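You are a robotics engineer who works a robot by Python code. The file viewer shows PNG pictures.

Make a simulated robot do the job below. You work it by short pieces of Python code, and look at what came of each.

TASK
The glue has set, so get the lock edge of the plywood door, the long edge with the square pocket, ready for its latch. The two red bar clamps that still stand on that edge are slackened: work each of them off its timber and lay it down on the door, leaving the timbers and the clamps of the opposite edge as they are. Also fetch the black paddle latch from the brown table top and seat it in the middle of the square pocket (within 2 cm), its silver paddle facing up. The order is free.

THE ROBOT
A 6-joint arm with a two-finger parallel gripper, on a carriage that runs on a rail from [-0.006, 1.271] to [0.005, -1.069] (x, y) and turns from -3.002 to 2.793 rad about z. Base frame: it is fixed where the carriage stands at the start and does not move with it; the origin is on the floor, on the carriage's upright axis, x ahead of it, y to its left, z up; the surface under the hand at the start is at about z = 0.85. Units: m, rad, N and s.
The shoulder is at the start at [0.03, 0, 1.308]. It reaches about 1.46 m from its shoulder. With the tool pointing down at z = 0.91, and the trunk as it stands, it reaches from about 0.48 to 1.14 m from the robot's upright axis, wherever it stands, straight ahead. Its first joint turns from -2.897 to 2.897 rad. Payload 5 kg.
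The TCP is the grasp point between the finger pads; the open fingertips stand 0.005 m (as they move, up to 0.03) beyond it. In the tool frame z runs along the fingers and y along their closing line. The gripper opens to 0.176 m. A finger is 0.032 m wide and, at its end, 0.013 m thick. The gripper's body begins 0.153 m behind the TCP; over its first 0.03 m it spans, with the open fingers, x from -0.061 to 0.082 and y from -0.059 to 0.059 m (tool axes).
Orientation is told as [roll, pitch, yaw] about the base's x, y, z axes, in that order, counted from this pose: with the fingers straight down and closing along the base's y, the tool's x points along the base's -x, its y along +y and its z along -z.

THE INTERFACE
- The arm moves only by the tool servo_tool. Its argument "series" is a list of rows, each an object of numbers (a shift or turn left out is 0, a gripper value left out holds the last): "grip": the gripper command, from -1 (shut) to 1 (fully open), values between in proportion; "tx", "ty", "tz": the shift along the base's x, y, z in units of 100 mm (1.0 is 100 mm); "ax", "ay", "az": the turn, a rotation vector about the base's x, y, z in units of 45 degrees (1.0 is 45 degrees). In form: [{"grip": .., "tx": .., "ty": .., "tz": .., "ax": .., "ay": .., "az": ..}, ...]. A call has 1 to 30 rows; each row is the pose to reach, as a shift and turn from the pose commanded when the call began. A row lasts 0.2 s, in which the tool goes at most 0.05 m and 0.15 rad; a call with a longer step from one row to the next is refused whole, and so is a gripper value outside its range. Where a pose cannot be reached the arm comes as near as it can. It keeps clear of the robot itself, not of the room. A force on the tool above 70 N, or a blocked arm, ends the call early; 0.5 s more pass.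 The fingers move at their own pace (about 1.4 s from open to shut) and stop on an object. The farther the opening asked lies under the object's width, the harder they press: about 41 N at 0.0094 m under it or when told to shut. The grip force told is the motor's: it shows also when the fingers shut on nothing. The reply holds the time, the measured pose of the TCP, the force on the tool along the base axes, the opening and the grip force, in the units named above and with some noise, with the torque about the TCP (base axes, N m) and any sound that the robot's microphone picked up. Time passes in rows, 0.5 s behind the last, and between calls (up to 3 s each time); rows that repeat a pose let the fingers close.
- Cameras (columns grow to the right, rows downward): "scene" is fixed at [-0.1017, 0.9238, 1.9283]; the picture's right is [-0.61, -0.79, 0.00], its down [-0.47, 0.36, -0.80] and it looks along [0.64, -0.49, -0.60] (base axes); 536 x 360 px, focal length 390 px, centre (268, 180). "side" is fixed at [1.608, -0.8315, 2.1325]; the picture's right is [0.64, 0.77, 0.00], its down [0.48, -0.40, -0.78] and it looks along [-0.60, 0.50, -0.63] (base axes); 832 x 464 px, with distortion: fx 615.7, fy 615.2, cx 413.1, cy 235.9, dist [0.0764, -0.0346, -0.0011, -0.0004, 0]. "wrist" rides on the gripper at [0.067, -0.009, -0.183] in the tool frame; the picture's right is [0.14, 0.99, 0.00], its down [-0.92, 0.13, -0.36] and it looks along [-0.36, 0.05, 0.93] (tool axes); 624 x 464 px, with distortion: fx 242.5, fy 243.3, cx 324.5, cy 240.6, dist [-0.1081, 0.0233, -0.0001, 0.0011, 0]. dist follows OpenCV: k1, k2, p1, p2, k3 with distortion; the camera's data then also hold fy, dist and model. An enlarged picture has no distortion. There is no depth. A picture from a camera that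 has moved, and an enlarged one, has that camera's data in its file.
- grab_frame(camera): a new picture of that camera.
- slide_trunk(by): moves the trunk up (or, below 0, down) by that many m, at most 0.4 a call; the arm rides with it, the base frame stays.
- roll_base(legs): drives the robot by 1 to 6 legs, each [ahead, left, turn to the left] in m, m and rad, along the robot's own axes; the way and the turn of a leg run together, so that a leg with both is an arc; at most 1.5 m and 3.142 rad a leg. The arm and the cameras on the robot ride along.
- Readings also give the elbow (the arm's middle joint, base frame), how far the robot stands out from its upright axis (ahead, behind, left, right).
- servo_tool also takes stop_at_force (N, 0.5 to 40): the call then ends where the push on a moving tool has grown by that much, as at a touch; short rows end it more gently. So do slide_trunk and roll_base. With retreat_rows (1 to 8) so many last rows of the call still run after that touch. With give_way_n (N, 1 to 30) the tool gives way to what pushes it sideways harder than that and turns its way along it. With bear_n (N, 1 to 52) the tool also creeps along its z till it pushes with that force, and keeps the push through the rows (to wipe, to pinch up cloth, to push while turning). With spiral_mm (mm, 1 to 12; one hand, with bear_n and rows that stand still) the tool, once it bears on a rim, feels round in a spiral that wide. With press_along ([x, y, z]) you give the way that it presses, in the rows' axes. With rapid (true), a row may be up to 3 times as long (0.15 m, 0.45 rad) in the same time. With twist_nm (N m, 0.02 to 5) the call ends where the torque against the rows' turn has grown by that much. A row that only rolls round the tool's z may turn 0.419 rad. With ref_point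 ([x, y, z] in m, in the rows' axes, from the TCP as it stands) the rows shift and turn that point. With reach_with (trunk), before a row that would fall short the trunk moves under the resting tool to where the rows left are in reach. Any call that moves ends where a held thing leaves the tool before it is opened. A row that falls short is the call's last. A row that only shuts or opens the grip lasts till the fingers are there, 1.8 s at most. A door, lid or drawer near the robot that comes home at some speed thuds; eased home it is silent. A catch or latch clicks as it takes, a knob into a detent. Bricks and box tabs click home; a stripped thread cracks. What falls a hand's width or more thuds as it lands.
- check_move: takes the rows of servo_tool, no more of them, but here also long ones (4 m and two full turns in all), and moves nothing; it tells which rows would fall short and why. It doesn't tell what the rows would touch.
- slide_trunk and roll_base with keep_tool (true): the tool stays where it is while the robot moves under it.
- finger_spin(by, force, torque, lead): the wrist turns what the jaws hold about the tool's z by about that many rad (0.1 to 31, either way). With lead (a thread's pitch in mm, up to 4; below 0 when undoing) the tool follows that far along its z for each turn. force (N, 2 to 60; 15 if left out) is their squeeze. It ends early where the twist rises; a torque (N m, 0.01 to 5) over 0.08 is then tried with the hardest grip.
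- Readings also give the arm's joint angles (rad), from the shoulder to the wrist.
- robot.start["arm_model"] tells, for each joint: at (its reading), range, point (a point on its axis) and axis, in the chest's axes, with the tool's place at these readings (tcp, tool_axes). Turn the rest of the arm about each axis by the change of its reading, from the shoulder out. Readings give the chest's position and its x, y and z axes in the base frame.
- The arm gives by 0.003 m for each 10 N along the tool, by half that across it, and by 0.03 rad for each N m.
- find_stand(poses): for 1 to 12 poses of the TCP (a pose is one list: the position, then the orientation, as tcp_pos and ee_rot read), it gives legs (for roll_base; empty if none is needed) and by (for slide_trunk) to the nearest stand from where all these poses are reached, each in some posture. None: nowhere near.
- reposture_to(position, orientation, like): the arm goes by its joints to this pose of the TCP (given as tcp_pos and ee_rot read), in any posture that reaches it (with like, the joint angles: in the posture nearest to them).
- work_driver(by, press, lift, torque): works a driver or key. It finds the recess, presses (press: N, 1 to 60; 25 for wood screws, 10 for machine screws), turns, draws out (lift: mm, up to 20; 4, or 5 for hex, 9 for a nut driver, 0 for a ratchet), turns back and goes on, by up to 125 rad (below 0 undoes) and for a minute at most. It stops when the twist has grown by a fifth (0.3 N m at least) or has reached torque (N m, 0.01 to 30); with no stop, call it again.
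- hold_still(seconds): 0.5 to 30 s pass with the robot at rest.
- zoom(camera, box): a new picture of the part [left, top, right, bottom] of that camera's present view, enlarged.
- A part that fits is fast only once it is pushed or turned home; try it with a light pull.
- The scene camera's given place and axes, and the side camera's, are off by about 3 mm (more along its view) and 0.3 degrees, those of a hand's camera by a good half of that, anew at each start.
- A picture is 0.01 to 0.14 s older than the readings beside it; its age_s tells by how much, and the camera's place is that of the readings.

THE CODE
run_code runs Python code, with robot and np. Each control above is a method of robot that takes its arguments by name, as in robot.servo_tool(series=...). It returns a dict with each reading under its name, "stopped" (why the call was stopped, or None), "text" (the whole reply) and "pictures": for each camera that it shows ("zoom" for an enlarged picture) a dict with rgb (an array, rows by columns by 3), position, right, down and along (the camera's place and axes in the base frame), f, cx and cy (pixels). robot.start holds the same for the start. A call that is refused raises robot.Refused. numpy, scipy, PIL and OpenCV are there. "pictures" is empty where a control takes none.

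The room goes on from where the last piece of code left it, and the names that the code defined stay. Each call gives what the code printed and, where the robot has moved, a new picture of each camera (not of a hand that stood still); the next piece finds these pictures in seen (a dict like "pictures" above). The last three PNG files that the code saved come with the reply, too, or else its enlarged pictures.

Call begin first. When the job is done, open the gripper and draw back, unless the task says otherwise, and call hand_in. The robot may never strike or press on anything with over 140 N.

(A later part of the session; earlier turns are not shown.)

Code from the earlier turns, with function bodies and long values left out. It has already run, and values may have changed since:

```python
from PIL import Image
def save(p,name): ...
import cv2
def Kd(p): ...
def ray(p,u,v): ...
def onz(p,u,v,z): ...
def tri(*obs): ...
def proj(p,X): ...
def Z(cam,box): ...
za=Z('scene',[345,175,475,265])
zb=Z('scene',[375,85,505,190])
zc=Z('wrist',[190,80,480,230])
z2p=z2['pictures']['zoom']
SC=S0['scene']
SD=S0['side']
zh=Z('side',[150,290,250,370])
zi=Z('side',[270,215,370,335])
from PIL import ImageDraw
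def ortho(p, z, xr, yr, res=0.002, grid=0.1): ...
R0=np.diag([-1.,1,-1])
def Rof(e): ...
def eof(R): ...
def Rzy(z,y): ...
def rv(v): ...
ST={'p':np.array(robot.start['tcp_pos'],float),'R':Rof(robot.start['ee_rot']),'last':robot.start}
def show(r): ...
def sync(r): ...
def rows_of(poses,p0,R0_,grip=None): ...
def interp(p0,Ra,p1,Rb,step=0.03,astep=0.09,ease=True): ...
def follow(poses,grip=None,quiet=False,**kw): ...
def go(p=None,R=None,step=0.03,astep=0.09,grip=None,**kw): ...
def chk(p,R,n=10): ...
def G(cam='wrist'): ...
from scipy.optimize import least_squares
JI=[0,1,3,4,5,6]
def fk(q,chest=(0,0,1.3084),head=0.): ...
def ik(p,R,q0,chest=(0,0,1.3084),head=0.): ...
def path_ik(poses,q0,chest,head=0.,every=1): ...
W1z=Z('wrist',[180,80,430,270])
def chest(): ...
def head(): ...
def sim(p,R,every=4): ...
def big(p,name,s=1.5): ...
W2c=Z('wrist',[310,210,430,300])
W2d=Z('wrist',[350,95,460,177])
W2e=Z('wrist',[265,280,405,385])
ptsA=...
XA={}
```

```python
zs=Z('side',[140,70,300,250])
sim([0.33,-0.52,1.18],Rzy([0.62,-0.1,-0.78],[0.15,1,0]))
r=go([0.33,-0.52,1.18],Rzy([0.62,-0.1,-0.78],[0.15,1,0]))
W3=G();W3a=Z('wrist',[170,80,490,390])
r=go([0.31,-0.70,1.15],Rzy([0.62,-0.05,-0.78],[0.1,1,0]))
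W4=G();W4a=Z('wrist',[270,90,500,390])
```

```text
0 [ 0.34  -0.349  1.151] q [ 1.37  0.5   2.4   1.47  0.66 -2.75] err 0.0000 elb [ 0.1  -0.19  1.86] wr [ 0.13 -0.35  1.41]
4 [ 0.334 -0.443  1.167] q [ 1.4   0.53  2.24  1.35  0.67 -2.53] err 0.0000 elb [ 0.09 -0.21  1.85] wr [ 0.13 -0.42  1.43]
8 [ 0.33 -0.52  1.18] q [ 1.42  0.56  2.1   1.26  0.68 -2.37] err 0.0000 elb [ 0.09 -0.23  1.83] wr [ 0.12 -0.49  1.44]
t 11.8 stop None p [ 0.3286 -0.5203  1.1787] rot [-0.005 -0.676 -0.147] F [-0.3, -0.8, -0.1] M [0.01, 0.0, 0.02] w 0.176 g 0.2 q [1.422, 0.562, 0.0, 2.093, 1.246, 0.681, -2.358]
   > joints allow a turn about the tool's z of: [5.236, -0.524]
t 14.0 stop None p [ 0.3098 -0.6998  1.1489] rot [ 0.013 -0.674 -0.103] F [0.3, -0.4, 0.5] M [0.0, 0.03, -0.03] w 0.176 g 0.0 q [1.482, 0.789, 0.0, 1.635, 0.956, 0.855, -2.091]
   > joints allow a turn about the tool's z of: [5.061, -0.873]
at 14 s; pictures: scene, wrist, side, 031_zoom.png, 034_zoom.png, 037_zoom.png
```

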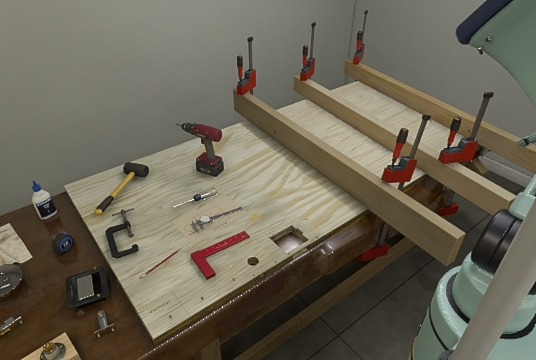

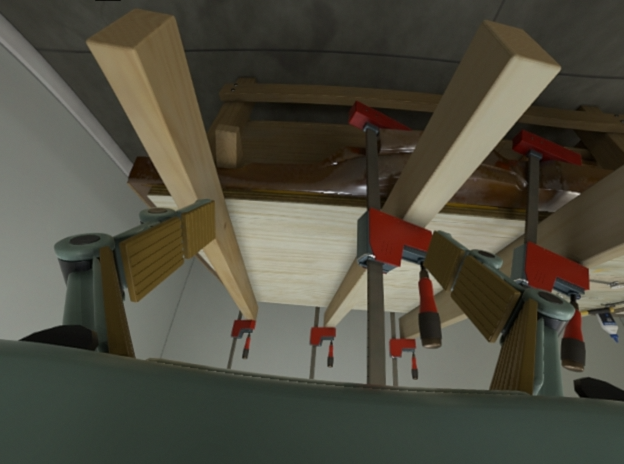

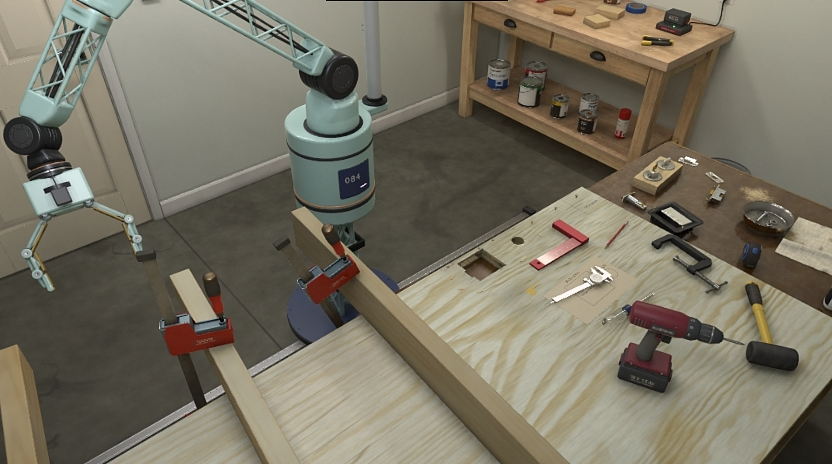

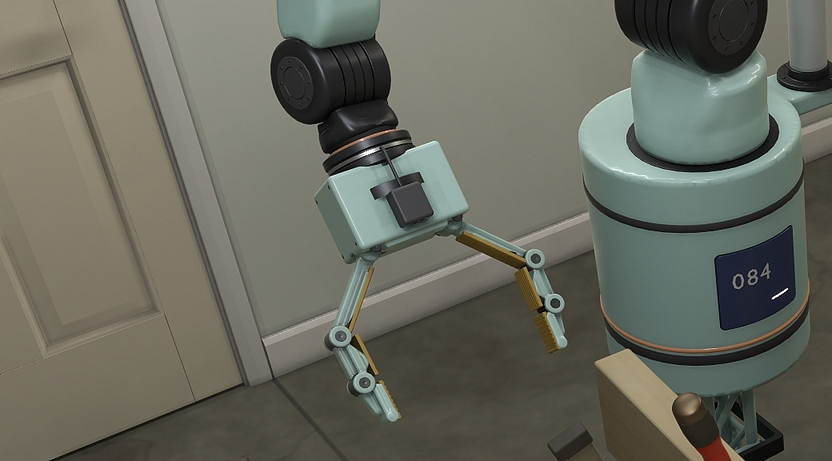

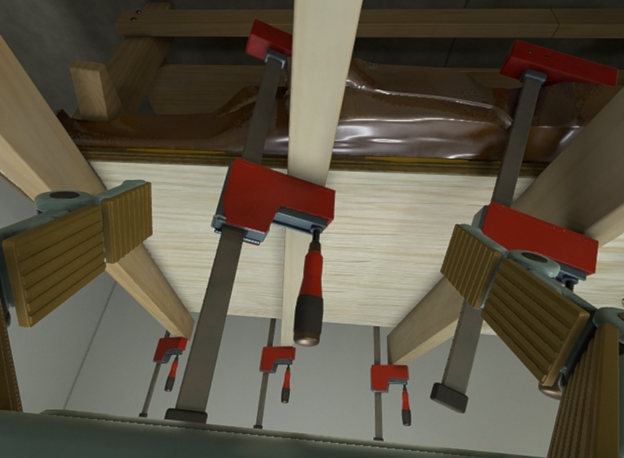

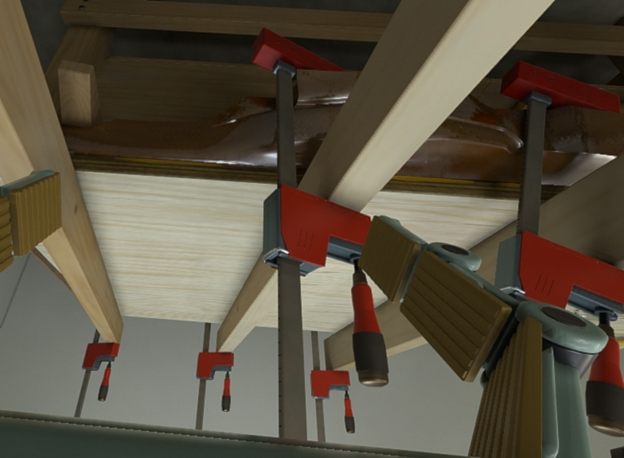

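```python
W4b=Z('wrist',[335,195,455,285])
W4c=Z('wrist',[330,90,440,172])
W4d=Z('wrist',[490,110,600,192])
```

```text
at 14 s; pictures: 039_zoom.png, 040_zoom.png, 041_zoom.png
```

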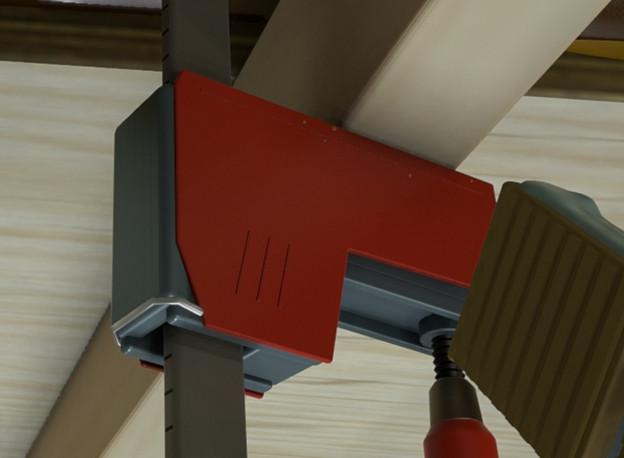

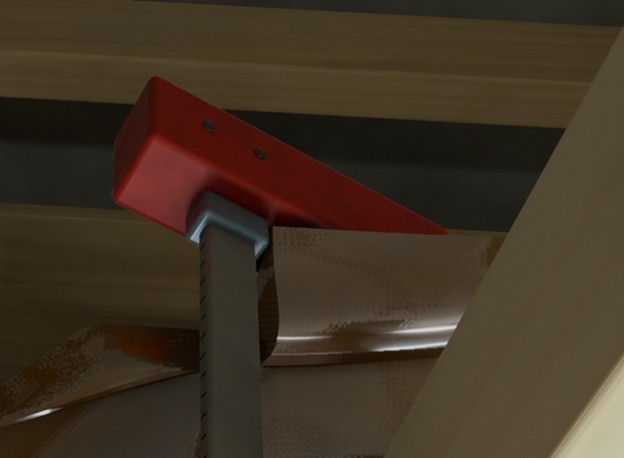

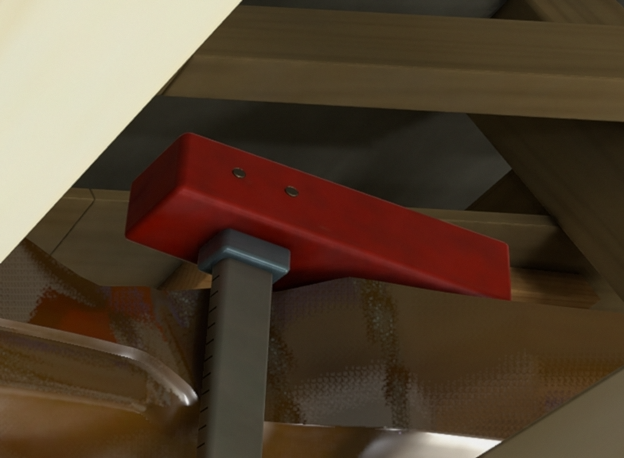

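```python
def camkey(p): return tuple(np.round(p['position'],4))
def corr(p,d):
    # d: 3 shift (cam axes) + 3 rot (cam axes)
    Rc=np.array([p['right'],p['down'],p['along']]).T
    q=dict(p);q['position']=np.array(p['position'])+Rc@d[:3];Rn=Rc@rv(d[3:])
    q['right'],q['down'],q['along']=Rn.T;return q
def kind(p):
    if np.allclose(p['position'],SC['position'],atol=1e-3): return 'scene'
    if np.allclose(p['position'],SD['position'],atol=1e-3): return 'side'
    return 'wrist'
def projf(p,X):
    c=np.array([p['right'],p['down'],p['along']])@(X-p['position'])
    if p.get('dist') is not None: return proj(p,X)[0]
    return np.array([p['f']*c[0]/c[2]+p['cx'],p.get('fy',p['f'])*c[1]/c[2]+p['cy']])
obs=[]
def add(c,name,*oo):
    for o in oo: obs.append((c,name)+o)
for k,o in ptsA.items(): add('A',k,*o)
add('A','l1',(W4d,187,131),(W3a,516,39));add('A','r1',(W4d,239,174));add('A','r2',(W4d,292,191));add('A','l4',(W4d,509,243),(W3a,619,69))
add('A','l2',(W4d,180,186),(W2d,194,157));add('A','l3',(W4d,125,236),(W2d,166,215))
add('A','c1',(W3a,489,202),(W4a,523,232));add('A','c2',(W3a,599,241));add('A','c3',(W3a,595,274));add('A','c4',(W4a,574,282));add('A','c5',(W4a,564,308))
add('A','cap',(W3a,447,402))
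add('A','f1',(zi,399,344));add('A','f2',(zi,569,219));add('A','f3',(zi,549,180));add('A','f4',(zi,460,247));add('A','f5',(zi,424,222));add('A','f6',(zi,365,268))
add('B','c1',(W4b,183,70),(W3a,239,158),(W1z,110,137),(zb,373,258))
add('B','c2',(W4b,493,185),(W3a,335,191),(W1z,239,205),(zb,279,271))
add('B','c3',(W3a,332,223),(W1z,220,233),(zb,293,236))
add('B','c4',(W4b,348,249),(W3a,279,207),(W1z,154,192),(zb,346,226))
add('B','c5',(W4b,332,362),(W3a,266,233),(W1z,134,209),(zb,362,195))
add('B','c6',(W4b,204,327),(W3a,226,224),(W1z,79,181),(zb,396,192))
add('B','f1',(zh,263,378));add('B','f2',(zh,608,302));add('B','f3',(zh,589,223));add('B','f4',(zh,400,259));add('B','f5',(zh,351,189));add('B','f6',(zh,222,213))
add('B','l1',(W4c,156,75),(W3a,256,18),(za,453,155));add('B','l2',(W4c,152,133));add('B','l3',(W4c,112,201))
add('B','r1',(W4c,208,127),(za,438,147));add('B','r2',(W4c,260,154),(za,418,149))
add('B','cap',(zb,434,29),(z2p,208,106),(zc,50,133),(W3a,186,417))
add('B','hand',(zb,328,115),(z2p,333,152),(zc,232,232),(W3a,306,340),(W4a,374,381),(W1z,161,322))
shape0=dict(hj=.018,u1=-.025,u2=.12,h3=.047,u4=.04,u5=.03,h5=.095,u6=-.018,lb=-.03,lh=.04,lf=.12,lhf=.035,hl=.018,ru1=-.01,ru2=.01,rw=.02,L=.59,uh=.1,wh=.21,sA=.32,sB=.29)
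SK=list(shape0)
def local(name,c,S):
    s=S['s'+c]
    t={'1':(S['u1'],s),'2':(S['u2'],s),'3':(S['u2'],s+S['h3']),'4':(S['u4'],s+S['h3']),'5':(S['u5'],s+S['h5']),'6':(S['u6'],s+S['h5'])}
    if name[0]=='c' and name!='cap': return np.array([*t[name[1]],-S['hj']])
    if name[0]=='f': return np.array([*t[name[1]],S['hj']])
    return np.array({'l1':(S['lb'],-S['lh'],-S['hl']),'l2':(S['lb'],0,-S['hl']),'l3':(S['lb'],0,S['hl']),'l4':(S['lf'],-S['lhf'],-S['hl']),
      'r1':(S['ru1'],-S['rw'],-S['hl']),'r2':(S['ru2'],-S['rw'],-S['hl']),'cap':(0,S['L'],0),'hand':(S['uh'],s+S['wh'],0)}[name])
views=sorted({camkey(o[2]) for o in obs if kind(o[2])=='wrist'})
def frame(u,w):
    w=np.array(w,float)/np.linalg.norm(w);u=np.array(u,float);u-=w*(u@w);u/=np.linalg.norm(u);return np.stack([u,w,np.cross(u,w)],1)
FA0=frame([.09,.94,.335],[.09,-.31,.945]);FB0=frame([.4,.9,.15],[-.05,-.15,1])
def unpack(x):
    S=dict(zip(SK,x[:len(SK)]));i=len(SK)
    T={'A':(x[i:i+3],rv(x[i+3:i+6])@FA0),'B':(x[i+6:i+9],rv(x[i+9:i+12])@FB0)};i+=12
    C={'scene':x[i:i+6],'side':x[i+6:i+12],'wrist':x[i+12:i+18]};i+=18
    V={v:x[i+6*j:i+6*j+6] for j,v in enumerate(views)}
    return S,T,C,V
def res(x,raw=False):
    S,T,C,V=unpack(x);r=[]
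    for c,name,p,u,v in obs:
        k=kind(p);d=C[k]+(V[camkey(p)] if k=='wrist' else 0)
        X=T[c][0]+T[c][1]@local(name,c,S)
        e=projf(corr(p,d),X)-[u,v]
        dist=np.linalg.norm(X-p['position']);sig=np.hypot(1.5,(0.002 if name in('cap','hand') else 0.0008)*p['f']/dist)
        r+=list(e/sig)
    if raw: return np.array(r).reshape(-1,2)
    for k,(a,b) in {'scene':(.004,.005),'side':(.004,.005),'wrist':(.002,.003)}.items(): r+=list(C[k][:3]/a)+list(C[k][3:]/b)
    for v in V.values(): r+=list(v[:3]/.001)+list(v[3:]/.003)
    return np.array(r)
x0=np.r_[[shape0[k] for k in SK],[.53,-.17,.69,0,0,0,.52,-.54,.7,0,0,0],np.zeros(18+6*len(views))]
sol=least_squares(res,x0,loss='soft_l1',x_scale=0.01)
S,T,C,V=unpack(sol.x)
print({k:round(v,4) for k,v in S.items()})
for c in 'AB': print(c,T[c][0],'\nu',T[c][1][:,0],'w',T[c][1][:,1],'n',T[c][1][:,2])
print(C)
rr=res(sol.x,True);print('rms',np.sqrt((rr**2).mean()))
for o,e in zip(obs,rr):
    if np.abs(e).max()>2.5: print(o[0],o[1],o[3:],e)
for c in 'AB':
    for n in ['c1','c2','f2','l1','l4','cap','hand']: print(c,n,T[c][0]+T[c][1]@local(n,c,S))
```

```text
{'hj': np.float64(0.0178), 'u1': np.float64(-0.0168), 'u2': np.float64(0.1235), 'h3': np.float64(0.0504), 'u4': np.float64(0.0489), 'u5': np.float64(0.039), 'h5': np.float64(0.0957), 'u6': np.float64(-0.0095), 'lb': np.float64(-0.0468), 'lh': np.float64(0.0456), 'lf': np.float64(0.1246), 'lhf': np.float64(0.0459), 'hl': np.float64(0.0179), 'ru1': np.float64(-0.0179), 'ru2': np.float64(0.0104), 'rw': np.float64(0.0261), 'L': np.float64(0.5702), 'uh': np.float64(0.1077), 'wh': np.float64(0.206), 'sA': np.float64(0.3039), 'sB': np.float64(0.2706)}
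A [ 0.5297 -0.1694  0.7067] 
u [0.0958 0.9382 0.3327] w [ 0.0895 -0.341   0.9358] n [ 0.9914 -0.0599 -0.1166]
B [ 0.494  -0.6206  0.7188] 
u [0.3949 0.9187 0.0049] w [ 0.0026 -0.0065  1.    ] n [ 0.9187 -0.3948 -0.0049]
{'scene': array([ 0.0035, -0.0002, -0.0001, -0.0006, -0.0001,  0.0014]), 'side': array([ 0.0005,  0.002 , -0.0011, -0.0004,  0.0024,  0.0008]), 'wrist': array([ 0.0005,  0.0005,  0.0005, -0.0012,  0.0012,  0.0011])}
rms 0.8934852618141957
A c5 (564, 308) [0.404  2.6285]
A f1 (399, 344) [ 2.836  -0.8718]
B c3 (220, 233) [ 4.2853 -3.08  ]
B cap (186, 417) [-0.7408  4.4951]
A c1 [ 0.5376 -0.2877  0.9876]
A c2 [ 0.551  -0.1561  1.0343]
A f2 [ 0.5864 -0.1582  1.0302]
A l1 [ 0.5034 -0.1967  0.6505]
A l4 [ 0.5198 -0.0358  0.7073]
A cap [ 0.5807 -0.3638  1.2403]
A hand [ 0.5856 -0.2422  1.2197]
B c1 [ 0.4716 -0.6307  0.9894]
B c2 [ 0.5271 -0.5018  0.9901]
B f2 [ 0.5598 -0.5159  0.9899]
B l1 [ 0.4589 -0.6562  0.673 ]
B l4 [ 0.5266 -0.4987  0.6736]
B cap [ 0.4954 -0.6243  1.289 ]
B hand [ 0.5377 -0.5247  1.1959]
at 14 s; pictures: none, as the robot has not moved
```

```python
RD=R0.copy()
r=go([0.33,-0.70,1.45],Rzy([0.3,0,-0.95],[0,1,0]))
r=go([0.72,-0.45,1.42],RD)
W5=G()
def grip(w,n=8,quiet=False):
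    g=max(-1,min(1,w/0.088-1))
    r=robot.servo_tool(series=[{'grip':g}]*n);ST['last']=r
    if not quiet: show(r)
    return r
grip(0.056)
W5b=G();SD5=G('side');SC5=G('scene')
print(proj(SD,ST['p']),proj(SC,ST['p']))
```

```text
t 17.0 stop None p [ 0.3296 -0.6998  1.4488] rot [ 0.001 -0.304  0.001] F [-0.3, -0.6, -0.2] M [0.04, 0.03, 0.0] w 0.176 g 0.0 q [1.335, 0.597, 0.0, 1.18, 0.304, 1.304, -1.408]
   > joints allow a turn about the tool's z of: [4.363, -1.571]
t 21.0 stop None p [ 0.7195 -0.4506  1.4188] rot [-0.002  0.003  0.   ] F [0.5, 0.6, -0.4] M [0.01, -0.02, -0.01] w 0.176 g 0.1 q [0.712, 0.677, 0.0, 1.061, -0.003, 1.401, -0.712]
   > joints allow a turn about the tool's z of: [3.665, -2.269]
t 23.7 stop None p [ 0.7193 -0.4506  1.419 ] rot [-0.002  0.001  0.   ] F [0.3, 0.3, -0.4] M [0.02, 0.0, -0.02] w 0.0559 g 0.0 q [0.712, 0.677, 0.0, 1.063, -0.002, 1.4, -0.714]
   > mean force: [0.07, 0.16, 0.14]
   > joints allow a turn about the tool's z of: [3.665, -2.269]
[[267.5018 222.8344]] [[421.218   54.0994]]
at 24 s; pictures: scene, wrist, side
```

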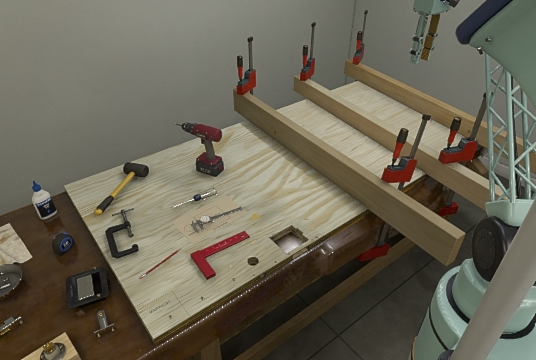

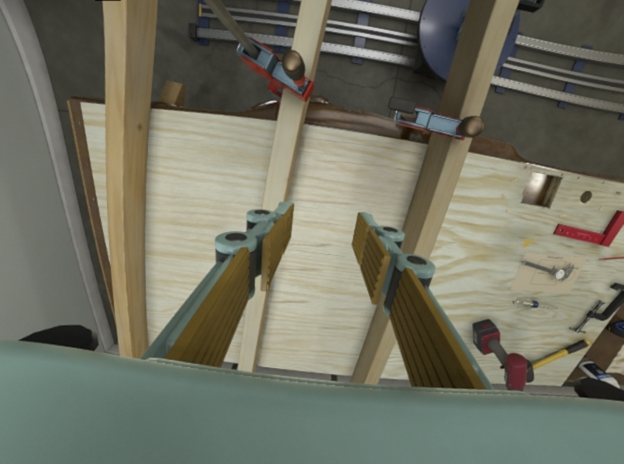

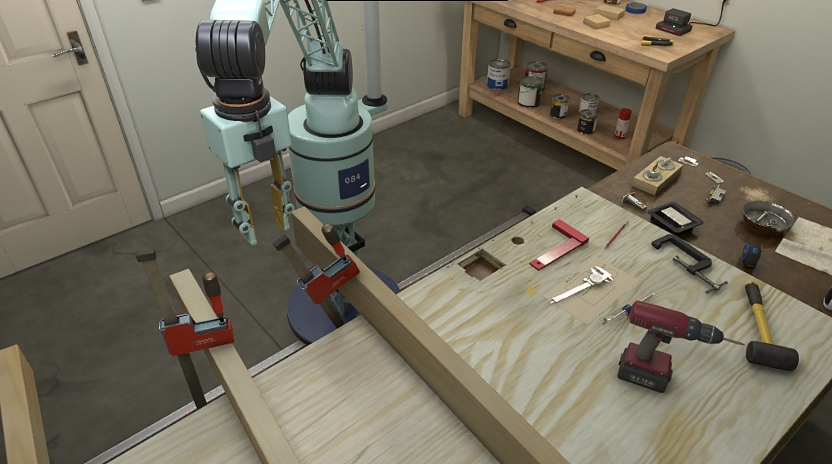

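```python
def cc(p): return corr(p,C[kind(p)])
zt=Z('side',[190,130,330,255])
def toolplane(p,x,yr=(-.12,.12),zr=(-.26,.05),res=0.0004,pose=None):
    P0,Rr=pose or (np.array(ST['last']['tcp_pos']),Rof(ST['last']['ee_rot']))
    ys=np.arange(*yr,res);zs_=np.arange(*zr,res);Y,Zz=np.meshgrid(ys,zs_)
    Pw=np.stack([np.full_like(Y,x),Y,Zz],-1).reshape(-1,3)@Rr.T+P0
    q=cc(p);c=(Pw-q['position'])@np.array([q['right'],q['down'],q['along']]).T
    u=q['f']*c[:,0]/c[:,2]+q['cx'];v=q.get('fy',q['f'])*c[:,1]/c[:,2]+q['cy']
    im=Image.fromarray(cv2.remap(p['rgb'],u.reshape(Y.shape).astype(np.float32),v.reshape(Y.shape).astype(np.float32),cv2.INTER_CUBIC));D=ImageDraw.Draw(im,'RGBA')
    for g in np.arange(-.3,.3,.02):
        r=(g-zr[0])/res;D.line([(0,r),(im.width,r)],fill=(255,0,255,90));D.text((2,r),'%.2f'%g,fill=(255,255,0,255))
        r=(g-yr[0])/res;D.line([(r,0),(r,im.height)],fill=(255,0,255,90));D.text((r+2,2),'%.2f'%g,fill=(255,255,0,255))
    return im
toolplane(zt,-0.016,zr=(-.18,.05),res=0.0003).save('t1.png')
ortho(cc(W5),0.99,(0.15,1.3),(-1.1,0.0),0.001,0.05).save('o1.png')
ortho(cc(W5),1.031,(0.15,1.3),(-1.1,0.0),0.001,0.05).save('o2.png')
```

```text
at 24 s; pictures: t1.png, o1.png, o2.png
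```

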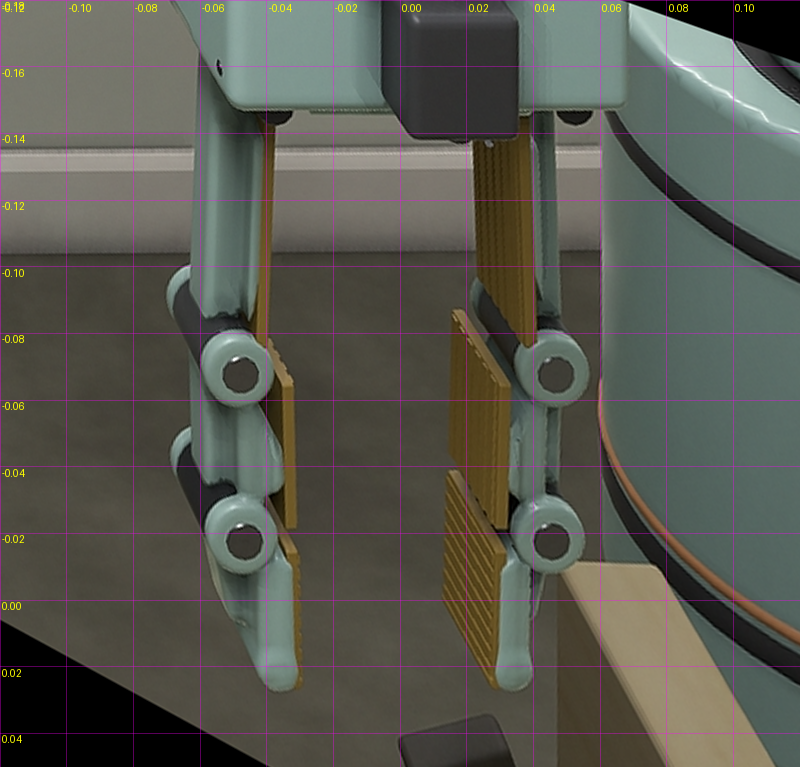

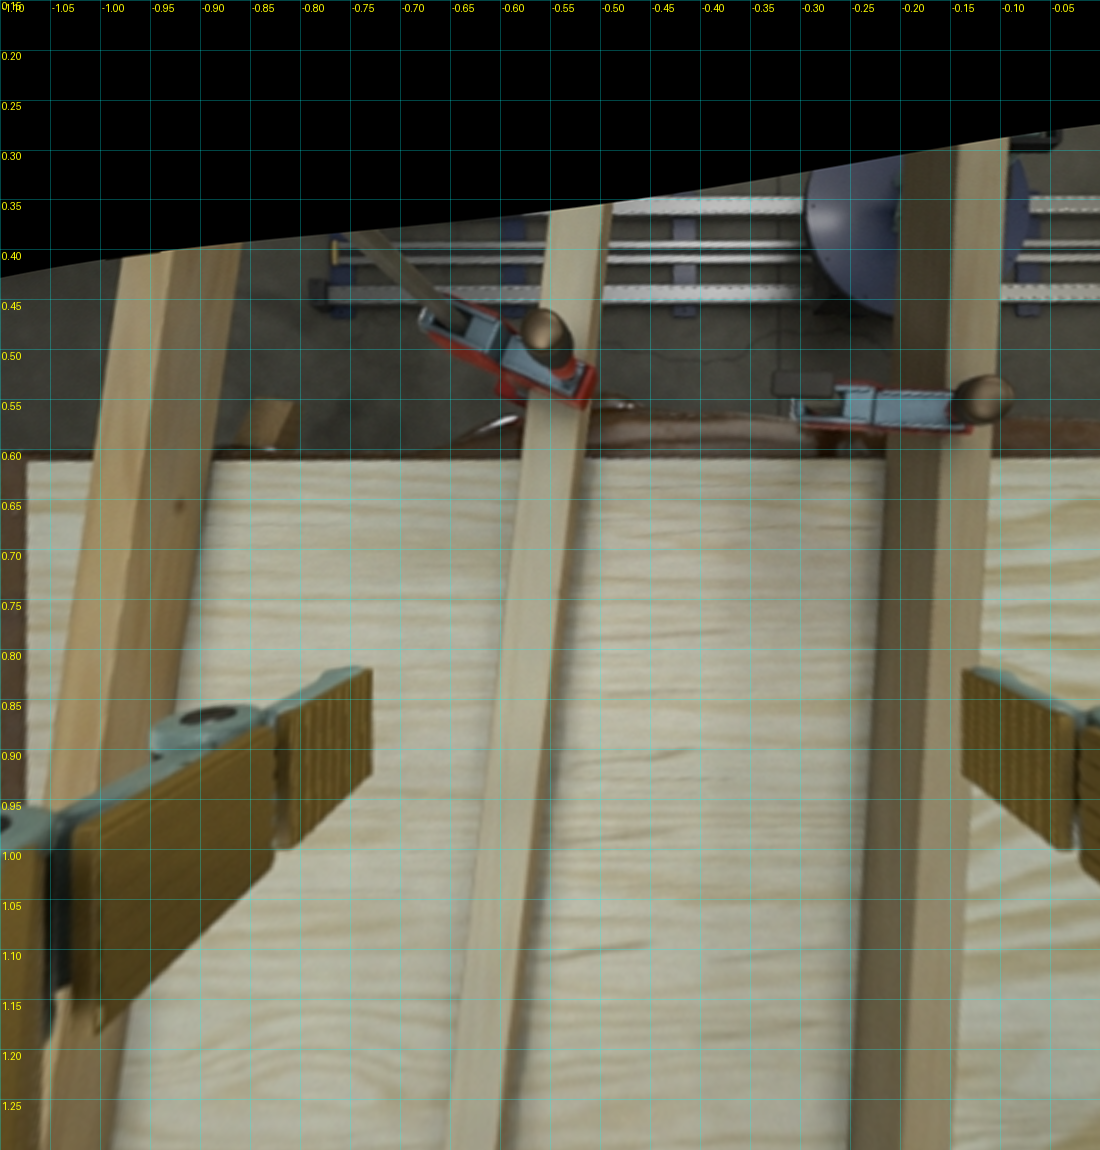

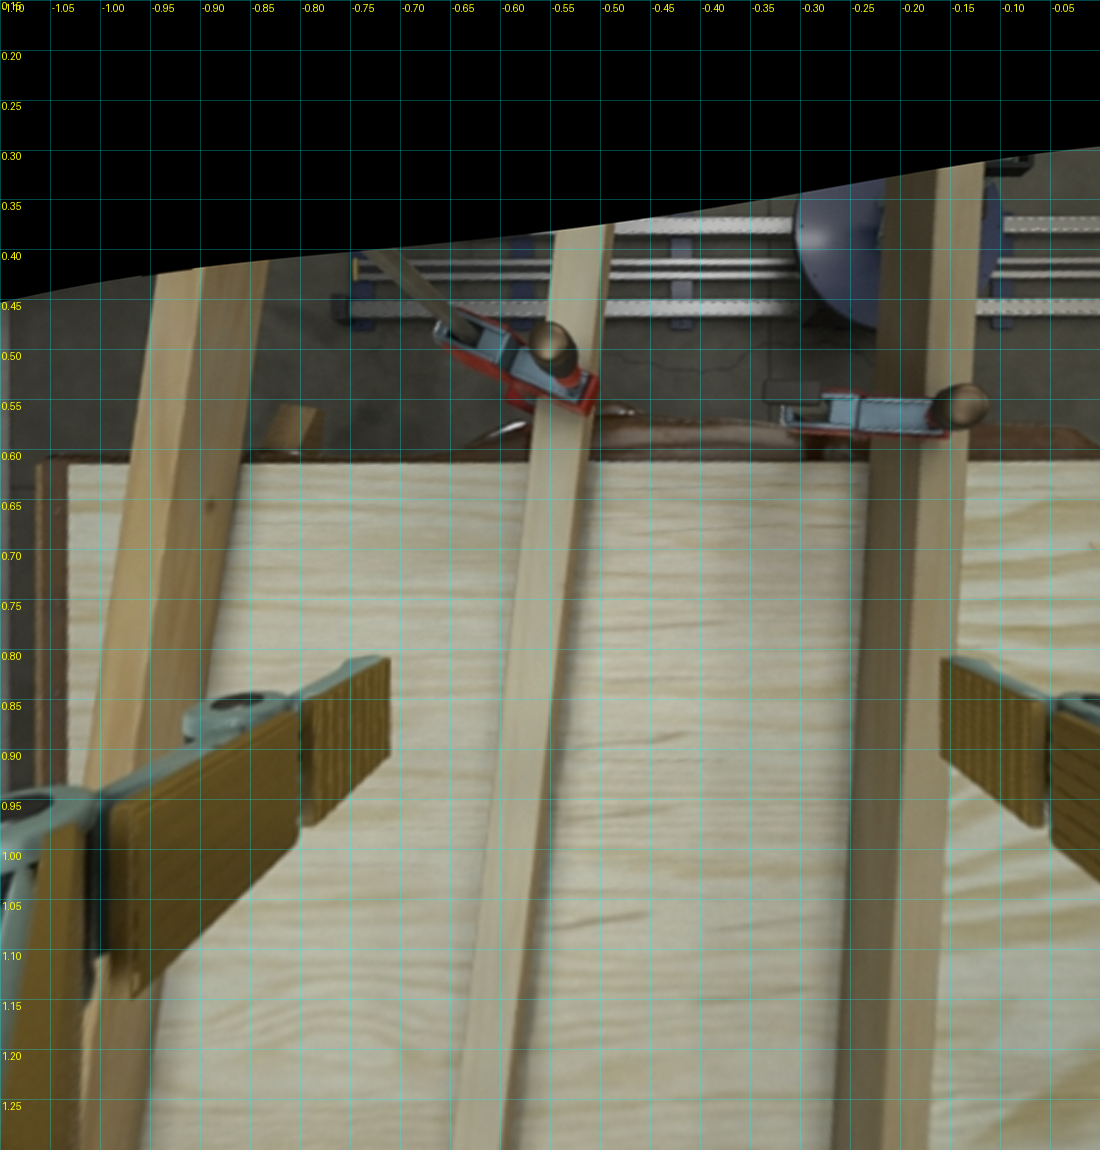

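```python
def box(c,h,R=np.eye(3)): return (np.array(c,float),np.array(h,float),R)
def sdf(P,b):
    q=np.abs((P-b[0])@b[2])-b[1];return np.linalg.norm(np.maximum(q,0),axis=-1)+np.minimum(q.max(-1),0)
def timber(y06,slope,ztop): 
    Rz=rv([0,0,np.arctan(slope)]);return box([0.93,y06+slope*0.33,(0.89+ztop)/2],[0.71,0.024,(ztop-0.89)/2],Rz)
ENV={'door':box([1.05,0.05,0.84],[0.475,1.28,0.05]),'tA':timber(-0.157,-0.061,1.031),'tB':timber(-0.556,-0.11,0.99),'tC':timber(-0.981,-0.155,0.995)}
def clampboxes(o,F,s):
    L=[([0,0.285,0],[0.015,0.285,0.005]),([0.039,-0.023,0],[0.086,0.023,0.018]),([0.05,s+0.025,0],[0.074,0.025,0.018]),([0.01,s+0.05,0],[0.037,0.05,0.018]),([0.108,s+0.13,0],[0.016,0.078,0.016]),([0,0.56,0],[0.02,0.011,0.009])]
    return [box(o+F@np.array(c),h,F) for c,h in L]
def boxpts(b,d=0.012):
    g=[np.linspace(-h,h,max(2,int(2*h/d)+2)) for h in b[1]]
    P=np.stack(np.meshgrid(*g),-1).reshape(-1,3);P=P[(np.abs(np.abs(P)-b[1])<1e-9).any(1)]
    return P@b[2].T+b[0]
def handpts(w):
    tip=0.028 if w<0.09 else 0.028-0.023*((w-0.09)/0.086)**1.5
    B=[box([0,0,-0.19],[0.045,0.06,0.04]),box([0.01,0,-0.185],[0.072,0.022,0.032])]
    F=[]
    for s in(-1,1):
        F+=[box([0,s*(w/2+0.008),tip-0.018],[0.016,0.008,0.018]),box([0,s*(w/2+0.0145),tip-0.07],[0.019,0.0145,0.036])]
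        for t in np.linspace(0,1,6): F.append(box([0,s*((w/2+0.018)*(1-t)+0.042*t),(tip-0.095)*(1-t)-0.155*t],[0.017,0.011,0.008]))
    return np.vstack([boxpts(b) for b in F]),np.vstack([boxpts(b) for b in B])
def armcaps(q,ch):
    tcp,Rt,p=fk(q,ch)
    seg=lambda a,b,r,n=12:[(a+(b-a)*t,r) for t in np.linspace(0,1,n)]
    L=seg(p[1],p[3],0.085)+seg(p[3],p[5],0.065)+seg(p[5],tcp-0.23*Rt[:,2],0.055,4)+[(p[5],0.075)]+seg(np.array([ch[0],ch[1],ch[2]-0.45]),np.array([ch[0],ch[1],ch[2]-0.2]),0.16,4)
    return np.array([l[0] for l in L]),np.array([l[1] for l in L])
def simulate(poses,q0,ch,w=0.056,static={},held=None,every=3):
    q=np.array(q0,float);Fp,Bp=handpts(w)
    env={k:[v] for k,v in ENV.items()};env.update(static)
    for i,(p,R) in enumerate(poses):
        qn,e=ik(np.array(p),R,q,ch);dq=np.abs(qn-q).max();q=qn
        A,ra=armcaps(q,ch);out={}
        parts={'fing':(Fp@R.T+p,0),'body':(Bp@R.T+p,0),'arm':(A,ra)}
        if held is not None:
            hb=clampboxes(p+R@held[0],R@held[1],held[2]);parts['clamp']=(np.vstack([boxpts(b) for b in hb]),0)
            out['arm-held']=min((sdf(A,b)-ra).min() for b in hb)
        for pn,(P,r) in parts.items():
            for en,bs in env.items(): out[pn+'-'+en]=min((sdf(P,b)-r).min() for b in bs)
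        if i%every==0 or i==len(poses)-1 or e>1e-3:
            m=sorted(out.items(),key=lambda kv:kv[1])[:4]
            print(i,np.round(p,3),np.round(q[JI],2),'dq%.2f'%dq,'ERR%.3f'%e if e>1e-3 else '',' '.join('%s:%.0f'%(k,v*1000) for k,v in m))
    return q
def chain(p,R,*wps,step=0.03,astep=0.09):
    out=[]
    for p1,R1 in wps:
        p1=p if p1 is None else np.array(p1,float);R1=R if R1 is None else R1
        out+=interp(p,R,p1,R1,step,astep);p,R=p1,R1
    return out
def graspdoor(c,t,dw=0.04,depth=0.014):
    o,F=T[c];u,w,n=F.T
    z=-n*np.cos(t)-w*np.sin(t);R=Rzy(z,u)
    pt=o+w*(S['s'+c]-dw)
    return pt-z*(0.028-depth),R
CA=clampboxes(*T['A'],S['sA']);CB=clampboxes(*T['B'],S['sB'])
pg,Rg=graspdoor('A',np.radians(25));print(pg,Rg)
pre=pg-0.08*Rg[:,2]
for cy in (0.15,-0.1):
    print('carriage',cy)
    ch=(0,cy,1.309)
    q,_=ik(ST['p'],ST['R'],ST['last']['joint angles'],ch)
    q=simulate(chain(ST['p'],ST['R'],([0.78,-0.33,1.15],Rg),(pre,None),(pg,None)),q,ch,static={'cA':CA,'cB':CB},every=4)
```

```text
[ 0.5664 -0.2622  0.9578] [[-0.3379  0.0958 -0.9363]
 [-0.2837  0.9382  0.1984]
 [ 0.8974  0.3327 -0.2898]]
carriage 0.15
0 [ 0.721 -0.447  1.414] [ 0.71  0.7   1.04 -0.01  1.43 -0.71] dq0.03  arm-tA:182 fing-cA:189 fing-cB:239 body-cA:334
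4 [ 0.736 -0.418  1.348] [ 0.63  0.9   0.8  -0.12  1.76 -0.67] dq0.09  fing-cA:149 arm-tA:182 fing-cB:206 body-cA:304
7 [ 0.748 -0.394  1.294] [ 0.58  1.08  0.6  -0.2   2.01 -0.68] dq0.05 ERR0.007 fing-cA:134 arm-tA:182 fing-cB:195 arm-cA:260
8 [ 0.752 -0.386  1.276] [ 0.56  1.09  0.63 -0.23  2.01 -0.67] dq0.03 ERR0.021 fing-cA:133 arm-tA:182 fing-cB:195 arm-cA:252
9 [ 0.756 -0.378  1.258] [ 0.55  1.11  0.66 -0.25  2.01 -0.67] dq0.03 ERR0.035 fing-cA:134 arm-tA:182 fing-cB:197 arm-cA:244
10 [ 0.76 -0.37  1.24] [ 0.53  1.13  0.69 -0.27  2.01 -0.67] dq0.03 ERR0.049 fing-cA:138 arm-tA:182 fing-cB:201 fing-tA:230
11 [ 0.764 -0.362  1.222] [ 0.51  1.14  0.72 -0.29  2.01 -0.67] dq0.03 ERR0.064 fing-cA:143 arm-tA:182 fing-cB:206 fing-tA:212
12 [ 0.768 -0.354  1.204] [ 0.5   1.16  0.74 -0.32  2.01 -0.67] dq0.03 ERR0.079 fing-cA:147 arm-tA:182 fing-tA:194 fing-cB:213
13 [ 0.772 -0.346  1.186] [ 0.48  1.18  0.77 -0.34  2.01 -0.68] dq0.02 ERR0.094 fing-cA:150 fing-tA:176 arm-tA:182 arm-cA:203
14 [ 0.776 -0.338  1.168] [ 0.47  1.2   0.79 -0.36  2.01 -0.68] dq0.02 ERR0.110 fing-cA:154 fing-tA:159 arm-tA:182 arm-cA:191
15 [ 0.779 -0.333  1.156] [ 0.45  1.22  0.8  -0.38  2.01 -0.69] dq0.02 ERR0.120 fing-tA:147 fing-cA:158 body-tA:176 arm-tA:182
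16 [ 0.78 -0.33  1.15] [ 0.45  1.22  0.81 -0.39  2.01 -0.69] dq0.01 ERR0.126 fing-tA:141 fing-cA:160 body-tA:166 arm-cA:179
17 [ 0.774 -0.328  1.143] [ 0.45  1.23  0.82 -0.38  2.01 -0.69] dq0.01 ERR0.121 fing-tA:135 fing-cA:155 body-tA:160 arm-cA:175
18 [ 0.763 -0.324  1.129] [ 0.45  1.24  0.83 -0.37  2.01 -0.68] dq0.01 ERR0.112 fing-tA:122 fing-cA:146 body-tA:147 arm-cA:165
19 [ 0.745 -0.317  1.108] [ 0.46  1.26  0.85 -0.36  2.01 -0.66] dq0.02 ERR0.099 fing-tA:103 body-tA:127 fing-cA:132 arm-cA:151
20 [ 0.728 -0.311  1.087] [ 0.46  1.28  0.87 -0.35  2.01 -0.65] dq0.02 ERR0.086 fing-tA:86 body-tA:107 fing-cA:112 arm-cA:136
21 [ 0.711 -0.304  1.065] [ 0.47  1.3   0.88 -0.34  2.01 -0.64] dq0.02 ERR0.073 fing-tA:69 body-tA:88 fing-cA:95 arm-cA:120
22 [ 0.693 -0.298  1.044] [ 0.47  1.32  0.89 -0.33  2.01 -0.62] dq0.02 ERR0.061 fing-tA:55 body-tA:71 fing-cA:80 arm-tA:102
23 [ 0.676 -0.291  1.023] [ 0.48  1.34  0.91 -0.33  2.01 -0.61] dq0.02 ERR0.049 fing-tA:47 body-tA:58 fing-cA:65 arm-tA:86
24 [ 0.659 -0.285  1.002] [ 0.48  1.37  0.91 -0.32  2.01 -0.6 ] dq0.02 ERR0.037 fing-tA:41 fing-cA:50 body-tA:51 arm-cA:72
25 [ 0.647 -0.28   0.988] [ 0.49  1.38  0.92 -0.32  2.01 -0.6 ] dq0.02 ERR0.029 fing-tA:37 fing-cA:40 body-tA:47 fing-door:61
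26 [ 0.641 -0.278  0.981] [ 0.49  1.39  0.92 -0.31  2.01 -0.59] dq0.01 ERR0.025 fing-cA:35 fing-tA:36 body-tA:45 fing-door:54
27 [ 0.633 -0.276  0.978] [ 0.49  1.39  0.93 -0.31  2.01 -0.59] dq0.01 ERR0.020 fing-cA:27 fing-tA:34 body-tA:44 fing-door:51
28 [ 0.616 -0.273  0.973] [ 0.5   1.4   0.95 -0.31  2.01 -0.58] dq0.02 ERR0.010 fing-cA:14 fing-tA:32 body-tA:42 fing-door:46
31 [ 0.566 -0.262  0.958] [ 0.51  1.37  1.1  -0.31  1.92 -0.56] dq0.03  fing-cA:10 fing-tA:24 fing-door:34 body-tA:34
carriage -0.1
0 [ 0.721 -0.447  1.414] [ 0.46  0.46  1.48 -0.01  1.24 -0.46] dq0.03  arm-tA:63 fing-cA:189 fing-cB:239 arm-tB:292
4 [ 0.736 -0.418  1.348] [ 0.4   0.66  1.3  -0.05  1.52 -0.43] dq0.08  arm-tA:63 fing-cA:149 fing-cB:206 arm-tB:292
8 [ 0.752 -0.386  1.276] [ 0.35  0.9   1.08 -0.07  1.84 -0.41] dq0.08  arm-tA:63 fing-cA:133 fing-cB:195 fing-tA:266
11 [ 0.764 -0.362  1.222] [ 0.31  1.05  0.97 -0.08  2.01 -0.42] dq0.03 ERR0.016 arm-tA:63 fing-cA:143 fing-cB:206 fing-tA:212
12 [ 0.768 -0.354  1.204] [ 0.3   1.08  0.99 -0.08  2.01 -0.42] dq0.03 ERR0.033 arm-tA:63 fing-cA:147 fing-tA:194 fing-cB:213
13 [ 0.772 -0.346  1.186] [ 0.29  1.1   1.   -0.08  2.01 -0.42] dq0.03 ERR0.050 arm-tA:63 fing-cA:150 fing-tA:176 arm-cA:207
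14 [ 0.776 -0.338  1.168] [ 0.28  1.13  1.01 -0.08  2.01 -0.42] dq0.03 ERR0.068 arm-tA:63 fing-cA:154 fing-tA:159 arm-cA:194
15 [ 0.779 -0.333  1.156] [ 0.27  1.15  1.02 -0.08  2.01 -0.42] dq0.02 ERR0.080 arm-tA:63 fing-tA:147 fing-cA:158 body-tA:176
16 [ 0.78 -0.33  1.15] [ 0.27  1.15  1.02 -0.08  2.01 -0.42] dq0.01 ERR0.086 arm-tA:63 fing-tA:141 fing-cA:160 body-tA:166
17 [ 0.774 -0.328  1.143] [ 0.27  1.16  1.03 -0.08  2.01 -0.42] dq0.01 ERR0.081 arm-tA:63 fing-tA:135 fing-cA:155 body-tA:160
18 [ 0.763 -0.324  1.129] [ 0.27  1.17  1.04 -0.08  2.01 -0.42] dq0.01 ERR0.072 arm-tA:63 fing-tA:122 fing-cA:146 body-tA:147
19 [ 0.745 -0.317  1.108] [ 0.27  1.2   1.06 -0.07  2.01 -0.41] dq0.02 ERR0.058 arm-tA:63 fing-tA:103 body-tA:127 fing-cA:132
20 [ 0.728 -0.311  1.087] [ 0.27  1.22  1.07 -0.07  2.01 -0.41] dq0.02 ERR0.044 arm-tA:63 fing-tA:86 body-tA:107 fing-cA:112
21 [ 0.711 -0.304  1.065] [ 0.26  1.25  1.08 -0.06  2.01 -0.4 ] dq0.03 ERR0.030 arm-tA:63 fing-tA:69 body-tA:88 fing-cA:95
22 [ 0.693 -0.298  1.044] [ 0.26  1.27  1.09 -0.06  2.01 -0.4 ] dq0.03 ERR0.017 fing-tA:55 arm-tA:63 body-tA:71 fing-cA:80
23 [ 0.676 -0.291  1.023] [ 0.26  1.3   1.1  -0.06  2.01 -0.39] dq0.03 ERR0.004 fing-tA:47 body-tA:58 arm-tA:63 fing-cA:65
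24 [ 0.659 -0.285  1.002] [ 0.26  1.31  1.14 -0.05  1.97 -0.39] dq0.04  fing-tA:41 fing-cA:50 body-tA:51 arm-tA:63
28 [ 0.616 -0.273  0.973] [ 0.26  1.3   1.27 -0.05  1.85 -0.38] dq0.05  fing-cA:14 fing-tA:32 body-tA:42 fing-door:46
31 [ 0.566 -0.262  0.958] [ 0.26  1.27  1.42 -0.05  1.72 -0.38] dq0.02  fing-cA:10 fing-tA:24 fing-door:34 body-tA:34
at 24 s; pictures: none, as the robot has not moved
```

```python
def grasprobot(c,t,dw=0.04,depth=0.014,sgn=-1):
    o,F=T[c];u,w,n=F.T
    z=n*np.cos(t)-w*np.sin(t);R=Rzy(z,sgn*u)
    pt=o+w*(S['s'+c]-dw)
    return pt-z*(0.028-depth),R
pg,Rg=grasprobot('A',np.radians(22));print(pg,Rg)
pre=pg-0.08*Rg[:,2]
heldA=(Rg.T@(T['A'][0]-pg),Rg.T@T['A'][1],S['sA'])
def toolfor(held,F): return F@held[1].T
uA,wA,nA=T['A'][1].T
Fup=frame([0,1,0],[0,0,1]);Fflat=frame([0,1,0],[1,0,0])
for cy,qq in ((0.25,[1.4,0.6,0,2.3,1.5,1.0,0.3]),(-0.8,[-1.2,0.6,0,2.3,-1.5,1.0,-0.3])):
    print('carriage',cy)
    ch=(0,cy,1.309)
    q,e=ik(pre,Rg,qq,ch)
    q=simulate(chain(pre,Rg,(pg,None)),q,ch,static={'cA':CA,'cB':CB},every=2)
    p1=pg-0.03*uA+[-0.01,0,0.003];p2=p1+[-0.05,-0.10,0];p3=p2+[0,0,0.35]
    q=simulate(chain(pg,Rg,(p1,None),(p2,toolfor(heldA,Fup)),(p3,None),([0.62,-0.3,1.42],toolfor(heldA,Fflat))),q,ch,w=0.03,static={'cB':CB},held=heldA,every=3)
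```

```text
[ 0.5409 -0.2604  0.9601] [[ 0.4544 -0.0958  0.8857]
 [-0.3386 -0.9382  0.0722]
 [ 0.824  -0.3327 -0.4587]]
carriage 0.25
0 [ 0.478 -0.266  0.993] [1.29 1.01 2.26 1.82 1.12 0.25] dq0.01  fing-cA:29 fing-tA:33 body-tA:42 arm-tA:83
2 [ 0.517 -0.262  0.972] [1.23 1.04 2.22 1.89 1.13 0.25] dq0.04  fing-cA:13 fing-tA:27 body-tA:35 fing-door:61
4 [ 0.541 -0.26   0.96 ] [1.19 1.06 2.2  1.93 1.13 0.25] dq0.01  fing-cA:11 fing-tA:24 body-tA:31 fing-door:36
0 [ 0.534 -0.274  0.957] [1.21 1.07 2.18 1.9  1.13 0.27] dq0.03  clamp-tA:-4 clamp-door:28 fing-door:40 body-tA:46
3 [ 0.518 -0.309  0.953] [1.25 1.08 2.13 1.86 1.13 0.23] dq0.04  clamp-tA:22 clamp-door:43 fing-door:50 body-tA:80
6 [ 0.488 -0.369  0.953] [1.33 1.11 2.04 1.8  1.17 0.06] dq0.05  body-tB:66 clamp-door:70 clamp-tA:71 fing-door:77
9 [ 0.478 -0.389  0.963] [1.36 1.11 2.02 1.78 1.18 0.01] dq0.02  body-tB:47 fing-tB:62 clamp-cB:65 arm-tB:66
12 [ 0.478 -0.389  1.041] [1.36 0.99 2.07 1.75 1.17 0.1 ] dq0.05  clamp-cB:66 clamp-door:69 body-tB:84 fing-cB:84
15 [ 0.478 -0.389  1.128] [1.36 0.85 2.1  1.7  1.15 0.21] dq0.05  clamp-door:66 fing-cB:86 clamp-tB:88 clamp-cB:90
18 [ 0.478 -0.389  1.216] [1.36 0.71 2.1  1.64 1.14 0.36] dq0.05  clamp-door:67 clamp-cB:81 clamp-tB:82 fing-cB:88
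21 [ 0.478 -0.389  1.293] [1.36 0.6  2.08 1.58 1.13 0.5 ] dq0.04  clamp-cB:68 clamp-tB:82 clamp-tA:88 clamp-door:110
24 [ 0.486 -0.384  1.31 ] [1.32 0.54 2.06 1.52 1.05 0.61] dq0.06  clamp-cB:79 clamp-tA:84 clamp-tB:85 fing-cB:125
27 [ 0.51  -0.369  1.329] [1.21 0.44 1.98 1.24 0.83 0.99] dq0.14  clamp-tA:73 clamp-tB:102 clamp-cB:120 fing-cB:145
30 [ 0.533 -0.354  1.349] [1.08 0.4  1.86 0.78 0.75 1.51] dq0.18  clamp-tA:74 clamp-tB:134 clamp-cB:149 arm-held:153
33 [ 0.557 -0.339  1.368] [0.95 0.41 1.7  0.33 0.87 2.  ] dq0.14  clamp-tA:121 arm-held:153 clamp-cB:177 clamp-tB:191
36 [ 0.581 -0.325  1.388] [0.82 0.47 1.51 0.04 1.12 2.3 ] dq0.09  arm-held:153 clamp-tA:199 clamp-cB:210 fing-cB:221
39 [ 0.604 -0.31   1.407] [ 0.72  0.57  1.3  -0.14  1.43  2.46] dq0.11  arm-held:153 clamp-cB:250 fing-cB:252 arm-tA:263
42 [ 0.62 -0.3   1.42] [ 0.66  0.66  1.15 -0.23  1.64  2.5 ] dq0.04  arm-held:153 arm-tA:263 fing-cB:273 clamp-cB:278
carriage -0.8
0 [ 0.478 -0.266  0.993] [-1.28  1.01  2.31 -2.02  1.17  0.57] dq0.01  fing-cA:29 fing-tA:33 body-tA:42 arm-tA:83
2 [ 0.517 -0.262  0.972] [-1.21  1.04  2.27 -2.08  1.17  0.55] dq0.04  fing-cA:13 fing-tA:27 body-tA:35 fing-door:61
4 [ 0.541 -0.26   0.96 ] [-1.17  1.06  2.24 -2.11  1.17  0.54] dq0.01  fing-cA:11 fing-tA:24 body-tA:31 fing-door:36
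0 [ 0.534 -0.274  0.957] [-1.17  1.07  2.27 -2.13  1.19  0.57] dq0.03  clamp-tA:-4 clamp-door:28 fing-door:40 body-tA:46
3 [ 0.518 -0.309  0.953] [-1.19  1.1   2.33 -2.12  1.25  0.58] dq0.02  clamp-tA:22 clamp-door:43 fing-door:50 body-tA:80
6 [ 0.488 -0.369  0.953] [-1.23  1.16  2.42 -2.06  1.35  0.5 ] dq0.03  body-tB:66 clamp-door:70 clamp-tA:71 fing-door:77
9 [ 0.478 -0.389  0.963] [-1.24  1.16  2.46 -2.03  1.38  0.47] dq0.02  body-tB:47 fing-tB:62 clamp-cB:65 arm-tB:66
12 [ 0.478 -0.389  1.041] [-1.24  1.01  2.53 -2.02  1.34  0.38] dq0.06  clamp-cB:66 clamp-door:69 body-tB:84 fing-cB:84
15 [ 0.478 -0.389  1.128] [-1.24  0.82  2.57 -1.97  1.27  0.24] dq0.07 ERR0.001 clamp-door:66 fing-cB:86 clamp-tB:88 clamp-cB:90
16 [ 0.478 -0.389  1.157] [-1.25  0.75  2.57 -1.95  1.25  0.17] dq0.07 ERR0.003 clamp-door:66 clamp-tB:82 fing-cB:86 clamp-tA:88
17 [ 0.478 -0.389  1.186] [-1.25  0.68  2.57 -1.93  1.22  0.11] dq0.07 ERR0.004 clamp-door:66 clamp-tB:82 fing-cB:86 clamp-tA:88
18 [ 0.478 -0.389  1.216] [-1.25  0.62  2.57 -1.9   1.2   0.04] dq0.07 ERR0.003 clamp-door:67 clamp-cB:81 clamp-tB:82 fing-cB:88
21 [ 0.478 -0.389  1.293] [-1.24  0.44  2.55 -1.84  1.14 -0.16] dq0.05  clamp-cB:68 clamp-tB:82 clamp-tA:88 arm-tC:93
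24 [ 0.486 -0.384  1.31 ] [-1.21  0.36  2.5  -1.78  1.02 -0.31] dq0.08  clamp-cB:79 clamp-tA:84 clamp-tB:85 arm-tC:93
27 [ 0.51  -0.369  1.329] [-1.08  0.25  2.34 -1.49  0.72 -0.79] dq0.18  clamp-tA:73 arm-tC:93 clamp-tB:102 clamp-cB:120
30 [ 0.533 -0.354  1.349] [-0.95  0.22  2.14 -0.89  0.61 -1.49] dq0.25  clamp-tA:74 arm-tC:93 clamp-tB:134 clamp-cB:149
33 [ 0.557 -0.339  1.368] [-0.83  0.27  1.92 -0.34  0.76 -2.09] dq0.16  arm-tC:93 clamp-tA:121 arm-held:153 clamp-cB:177
36 [ 0.581 -0.325  1.388] [-0.73  0.37  1.68 -0.04  1.05 -2.39] dq0.10  arm-tC:93 arm-held:153 arm-tB:183 clamp-tA:199
39 [ 0.604 -0.31   1.407] [-0.65  0.5   1.43  0.13  1.38 -2.53] dq0.11  arm-tC:93 arm-held:153 arm-tB:183 clamp-cB:250
42 [ 0.62 -0.3   1.42] [-0.61  0.61  1.25  0.22  1.61 -2.56] dq0.04  arm-tC:93 arm-held:153 arm-tB:183 fing-cB:273
at 24 s; pictures: none, as the robot has not moved
```

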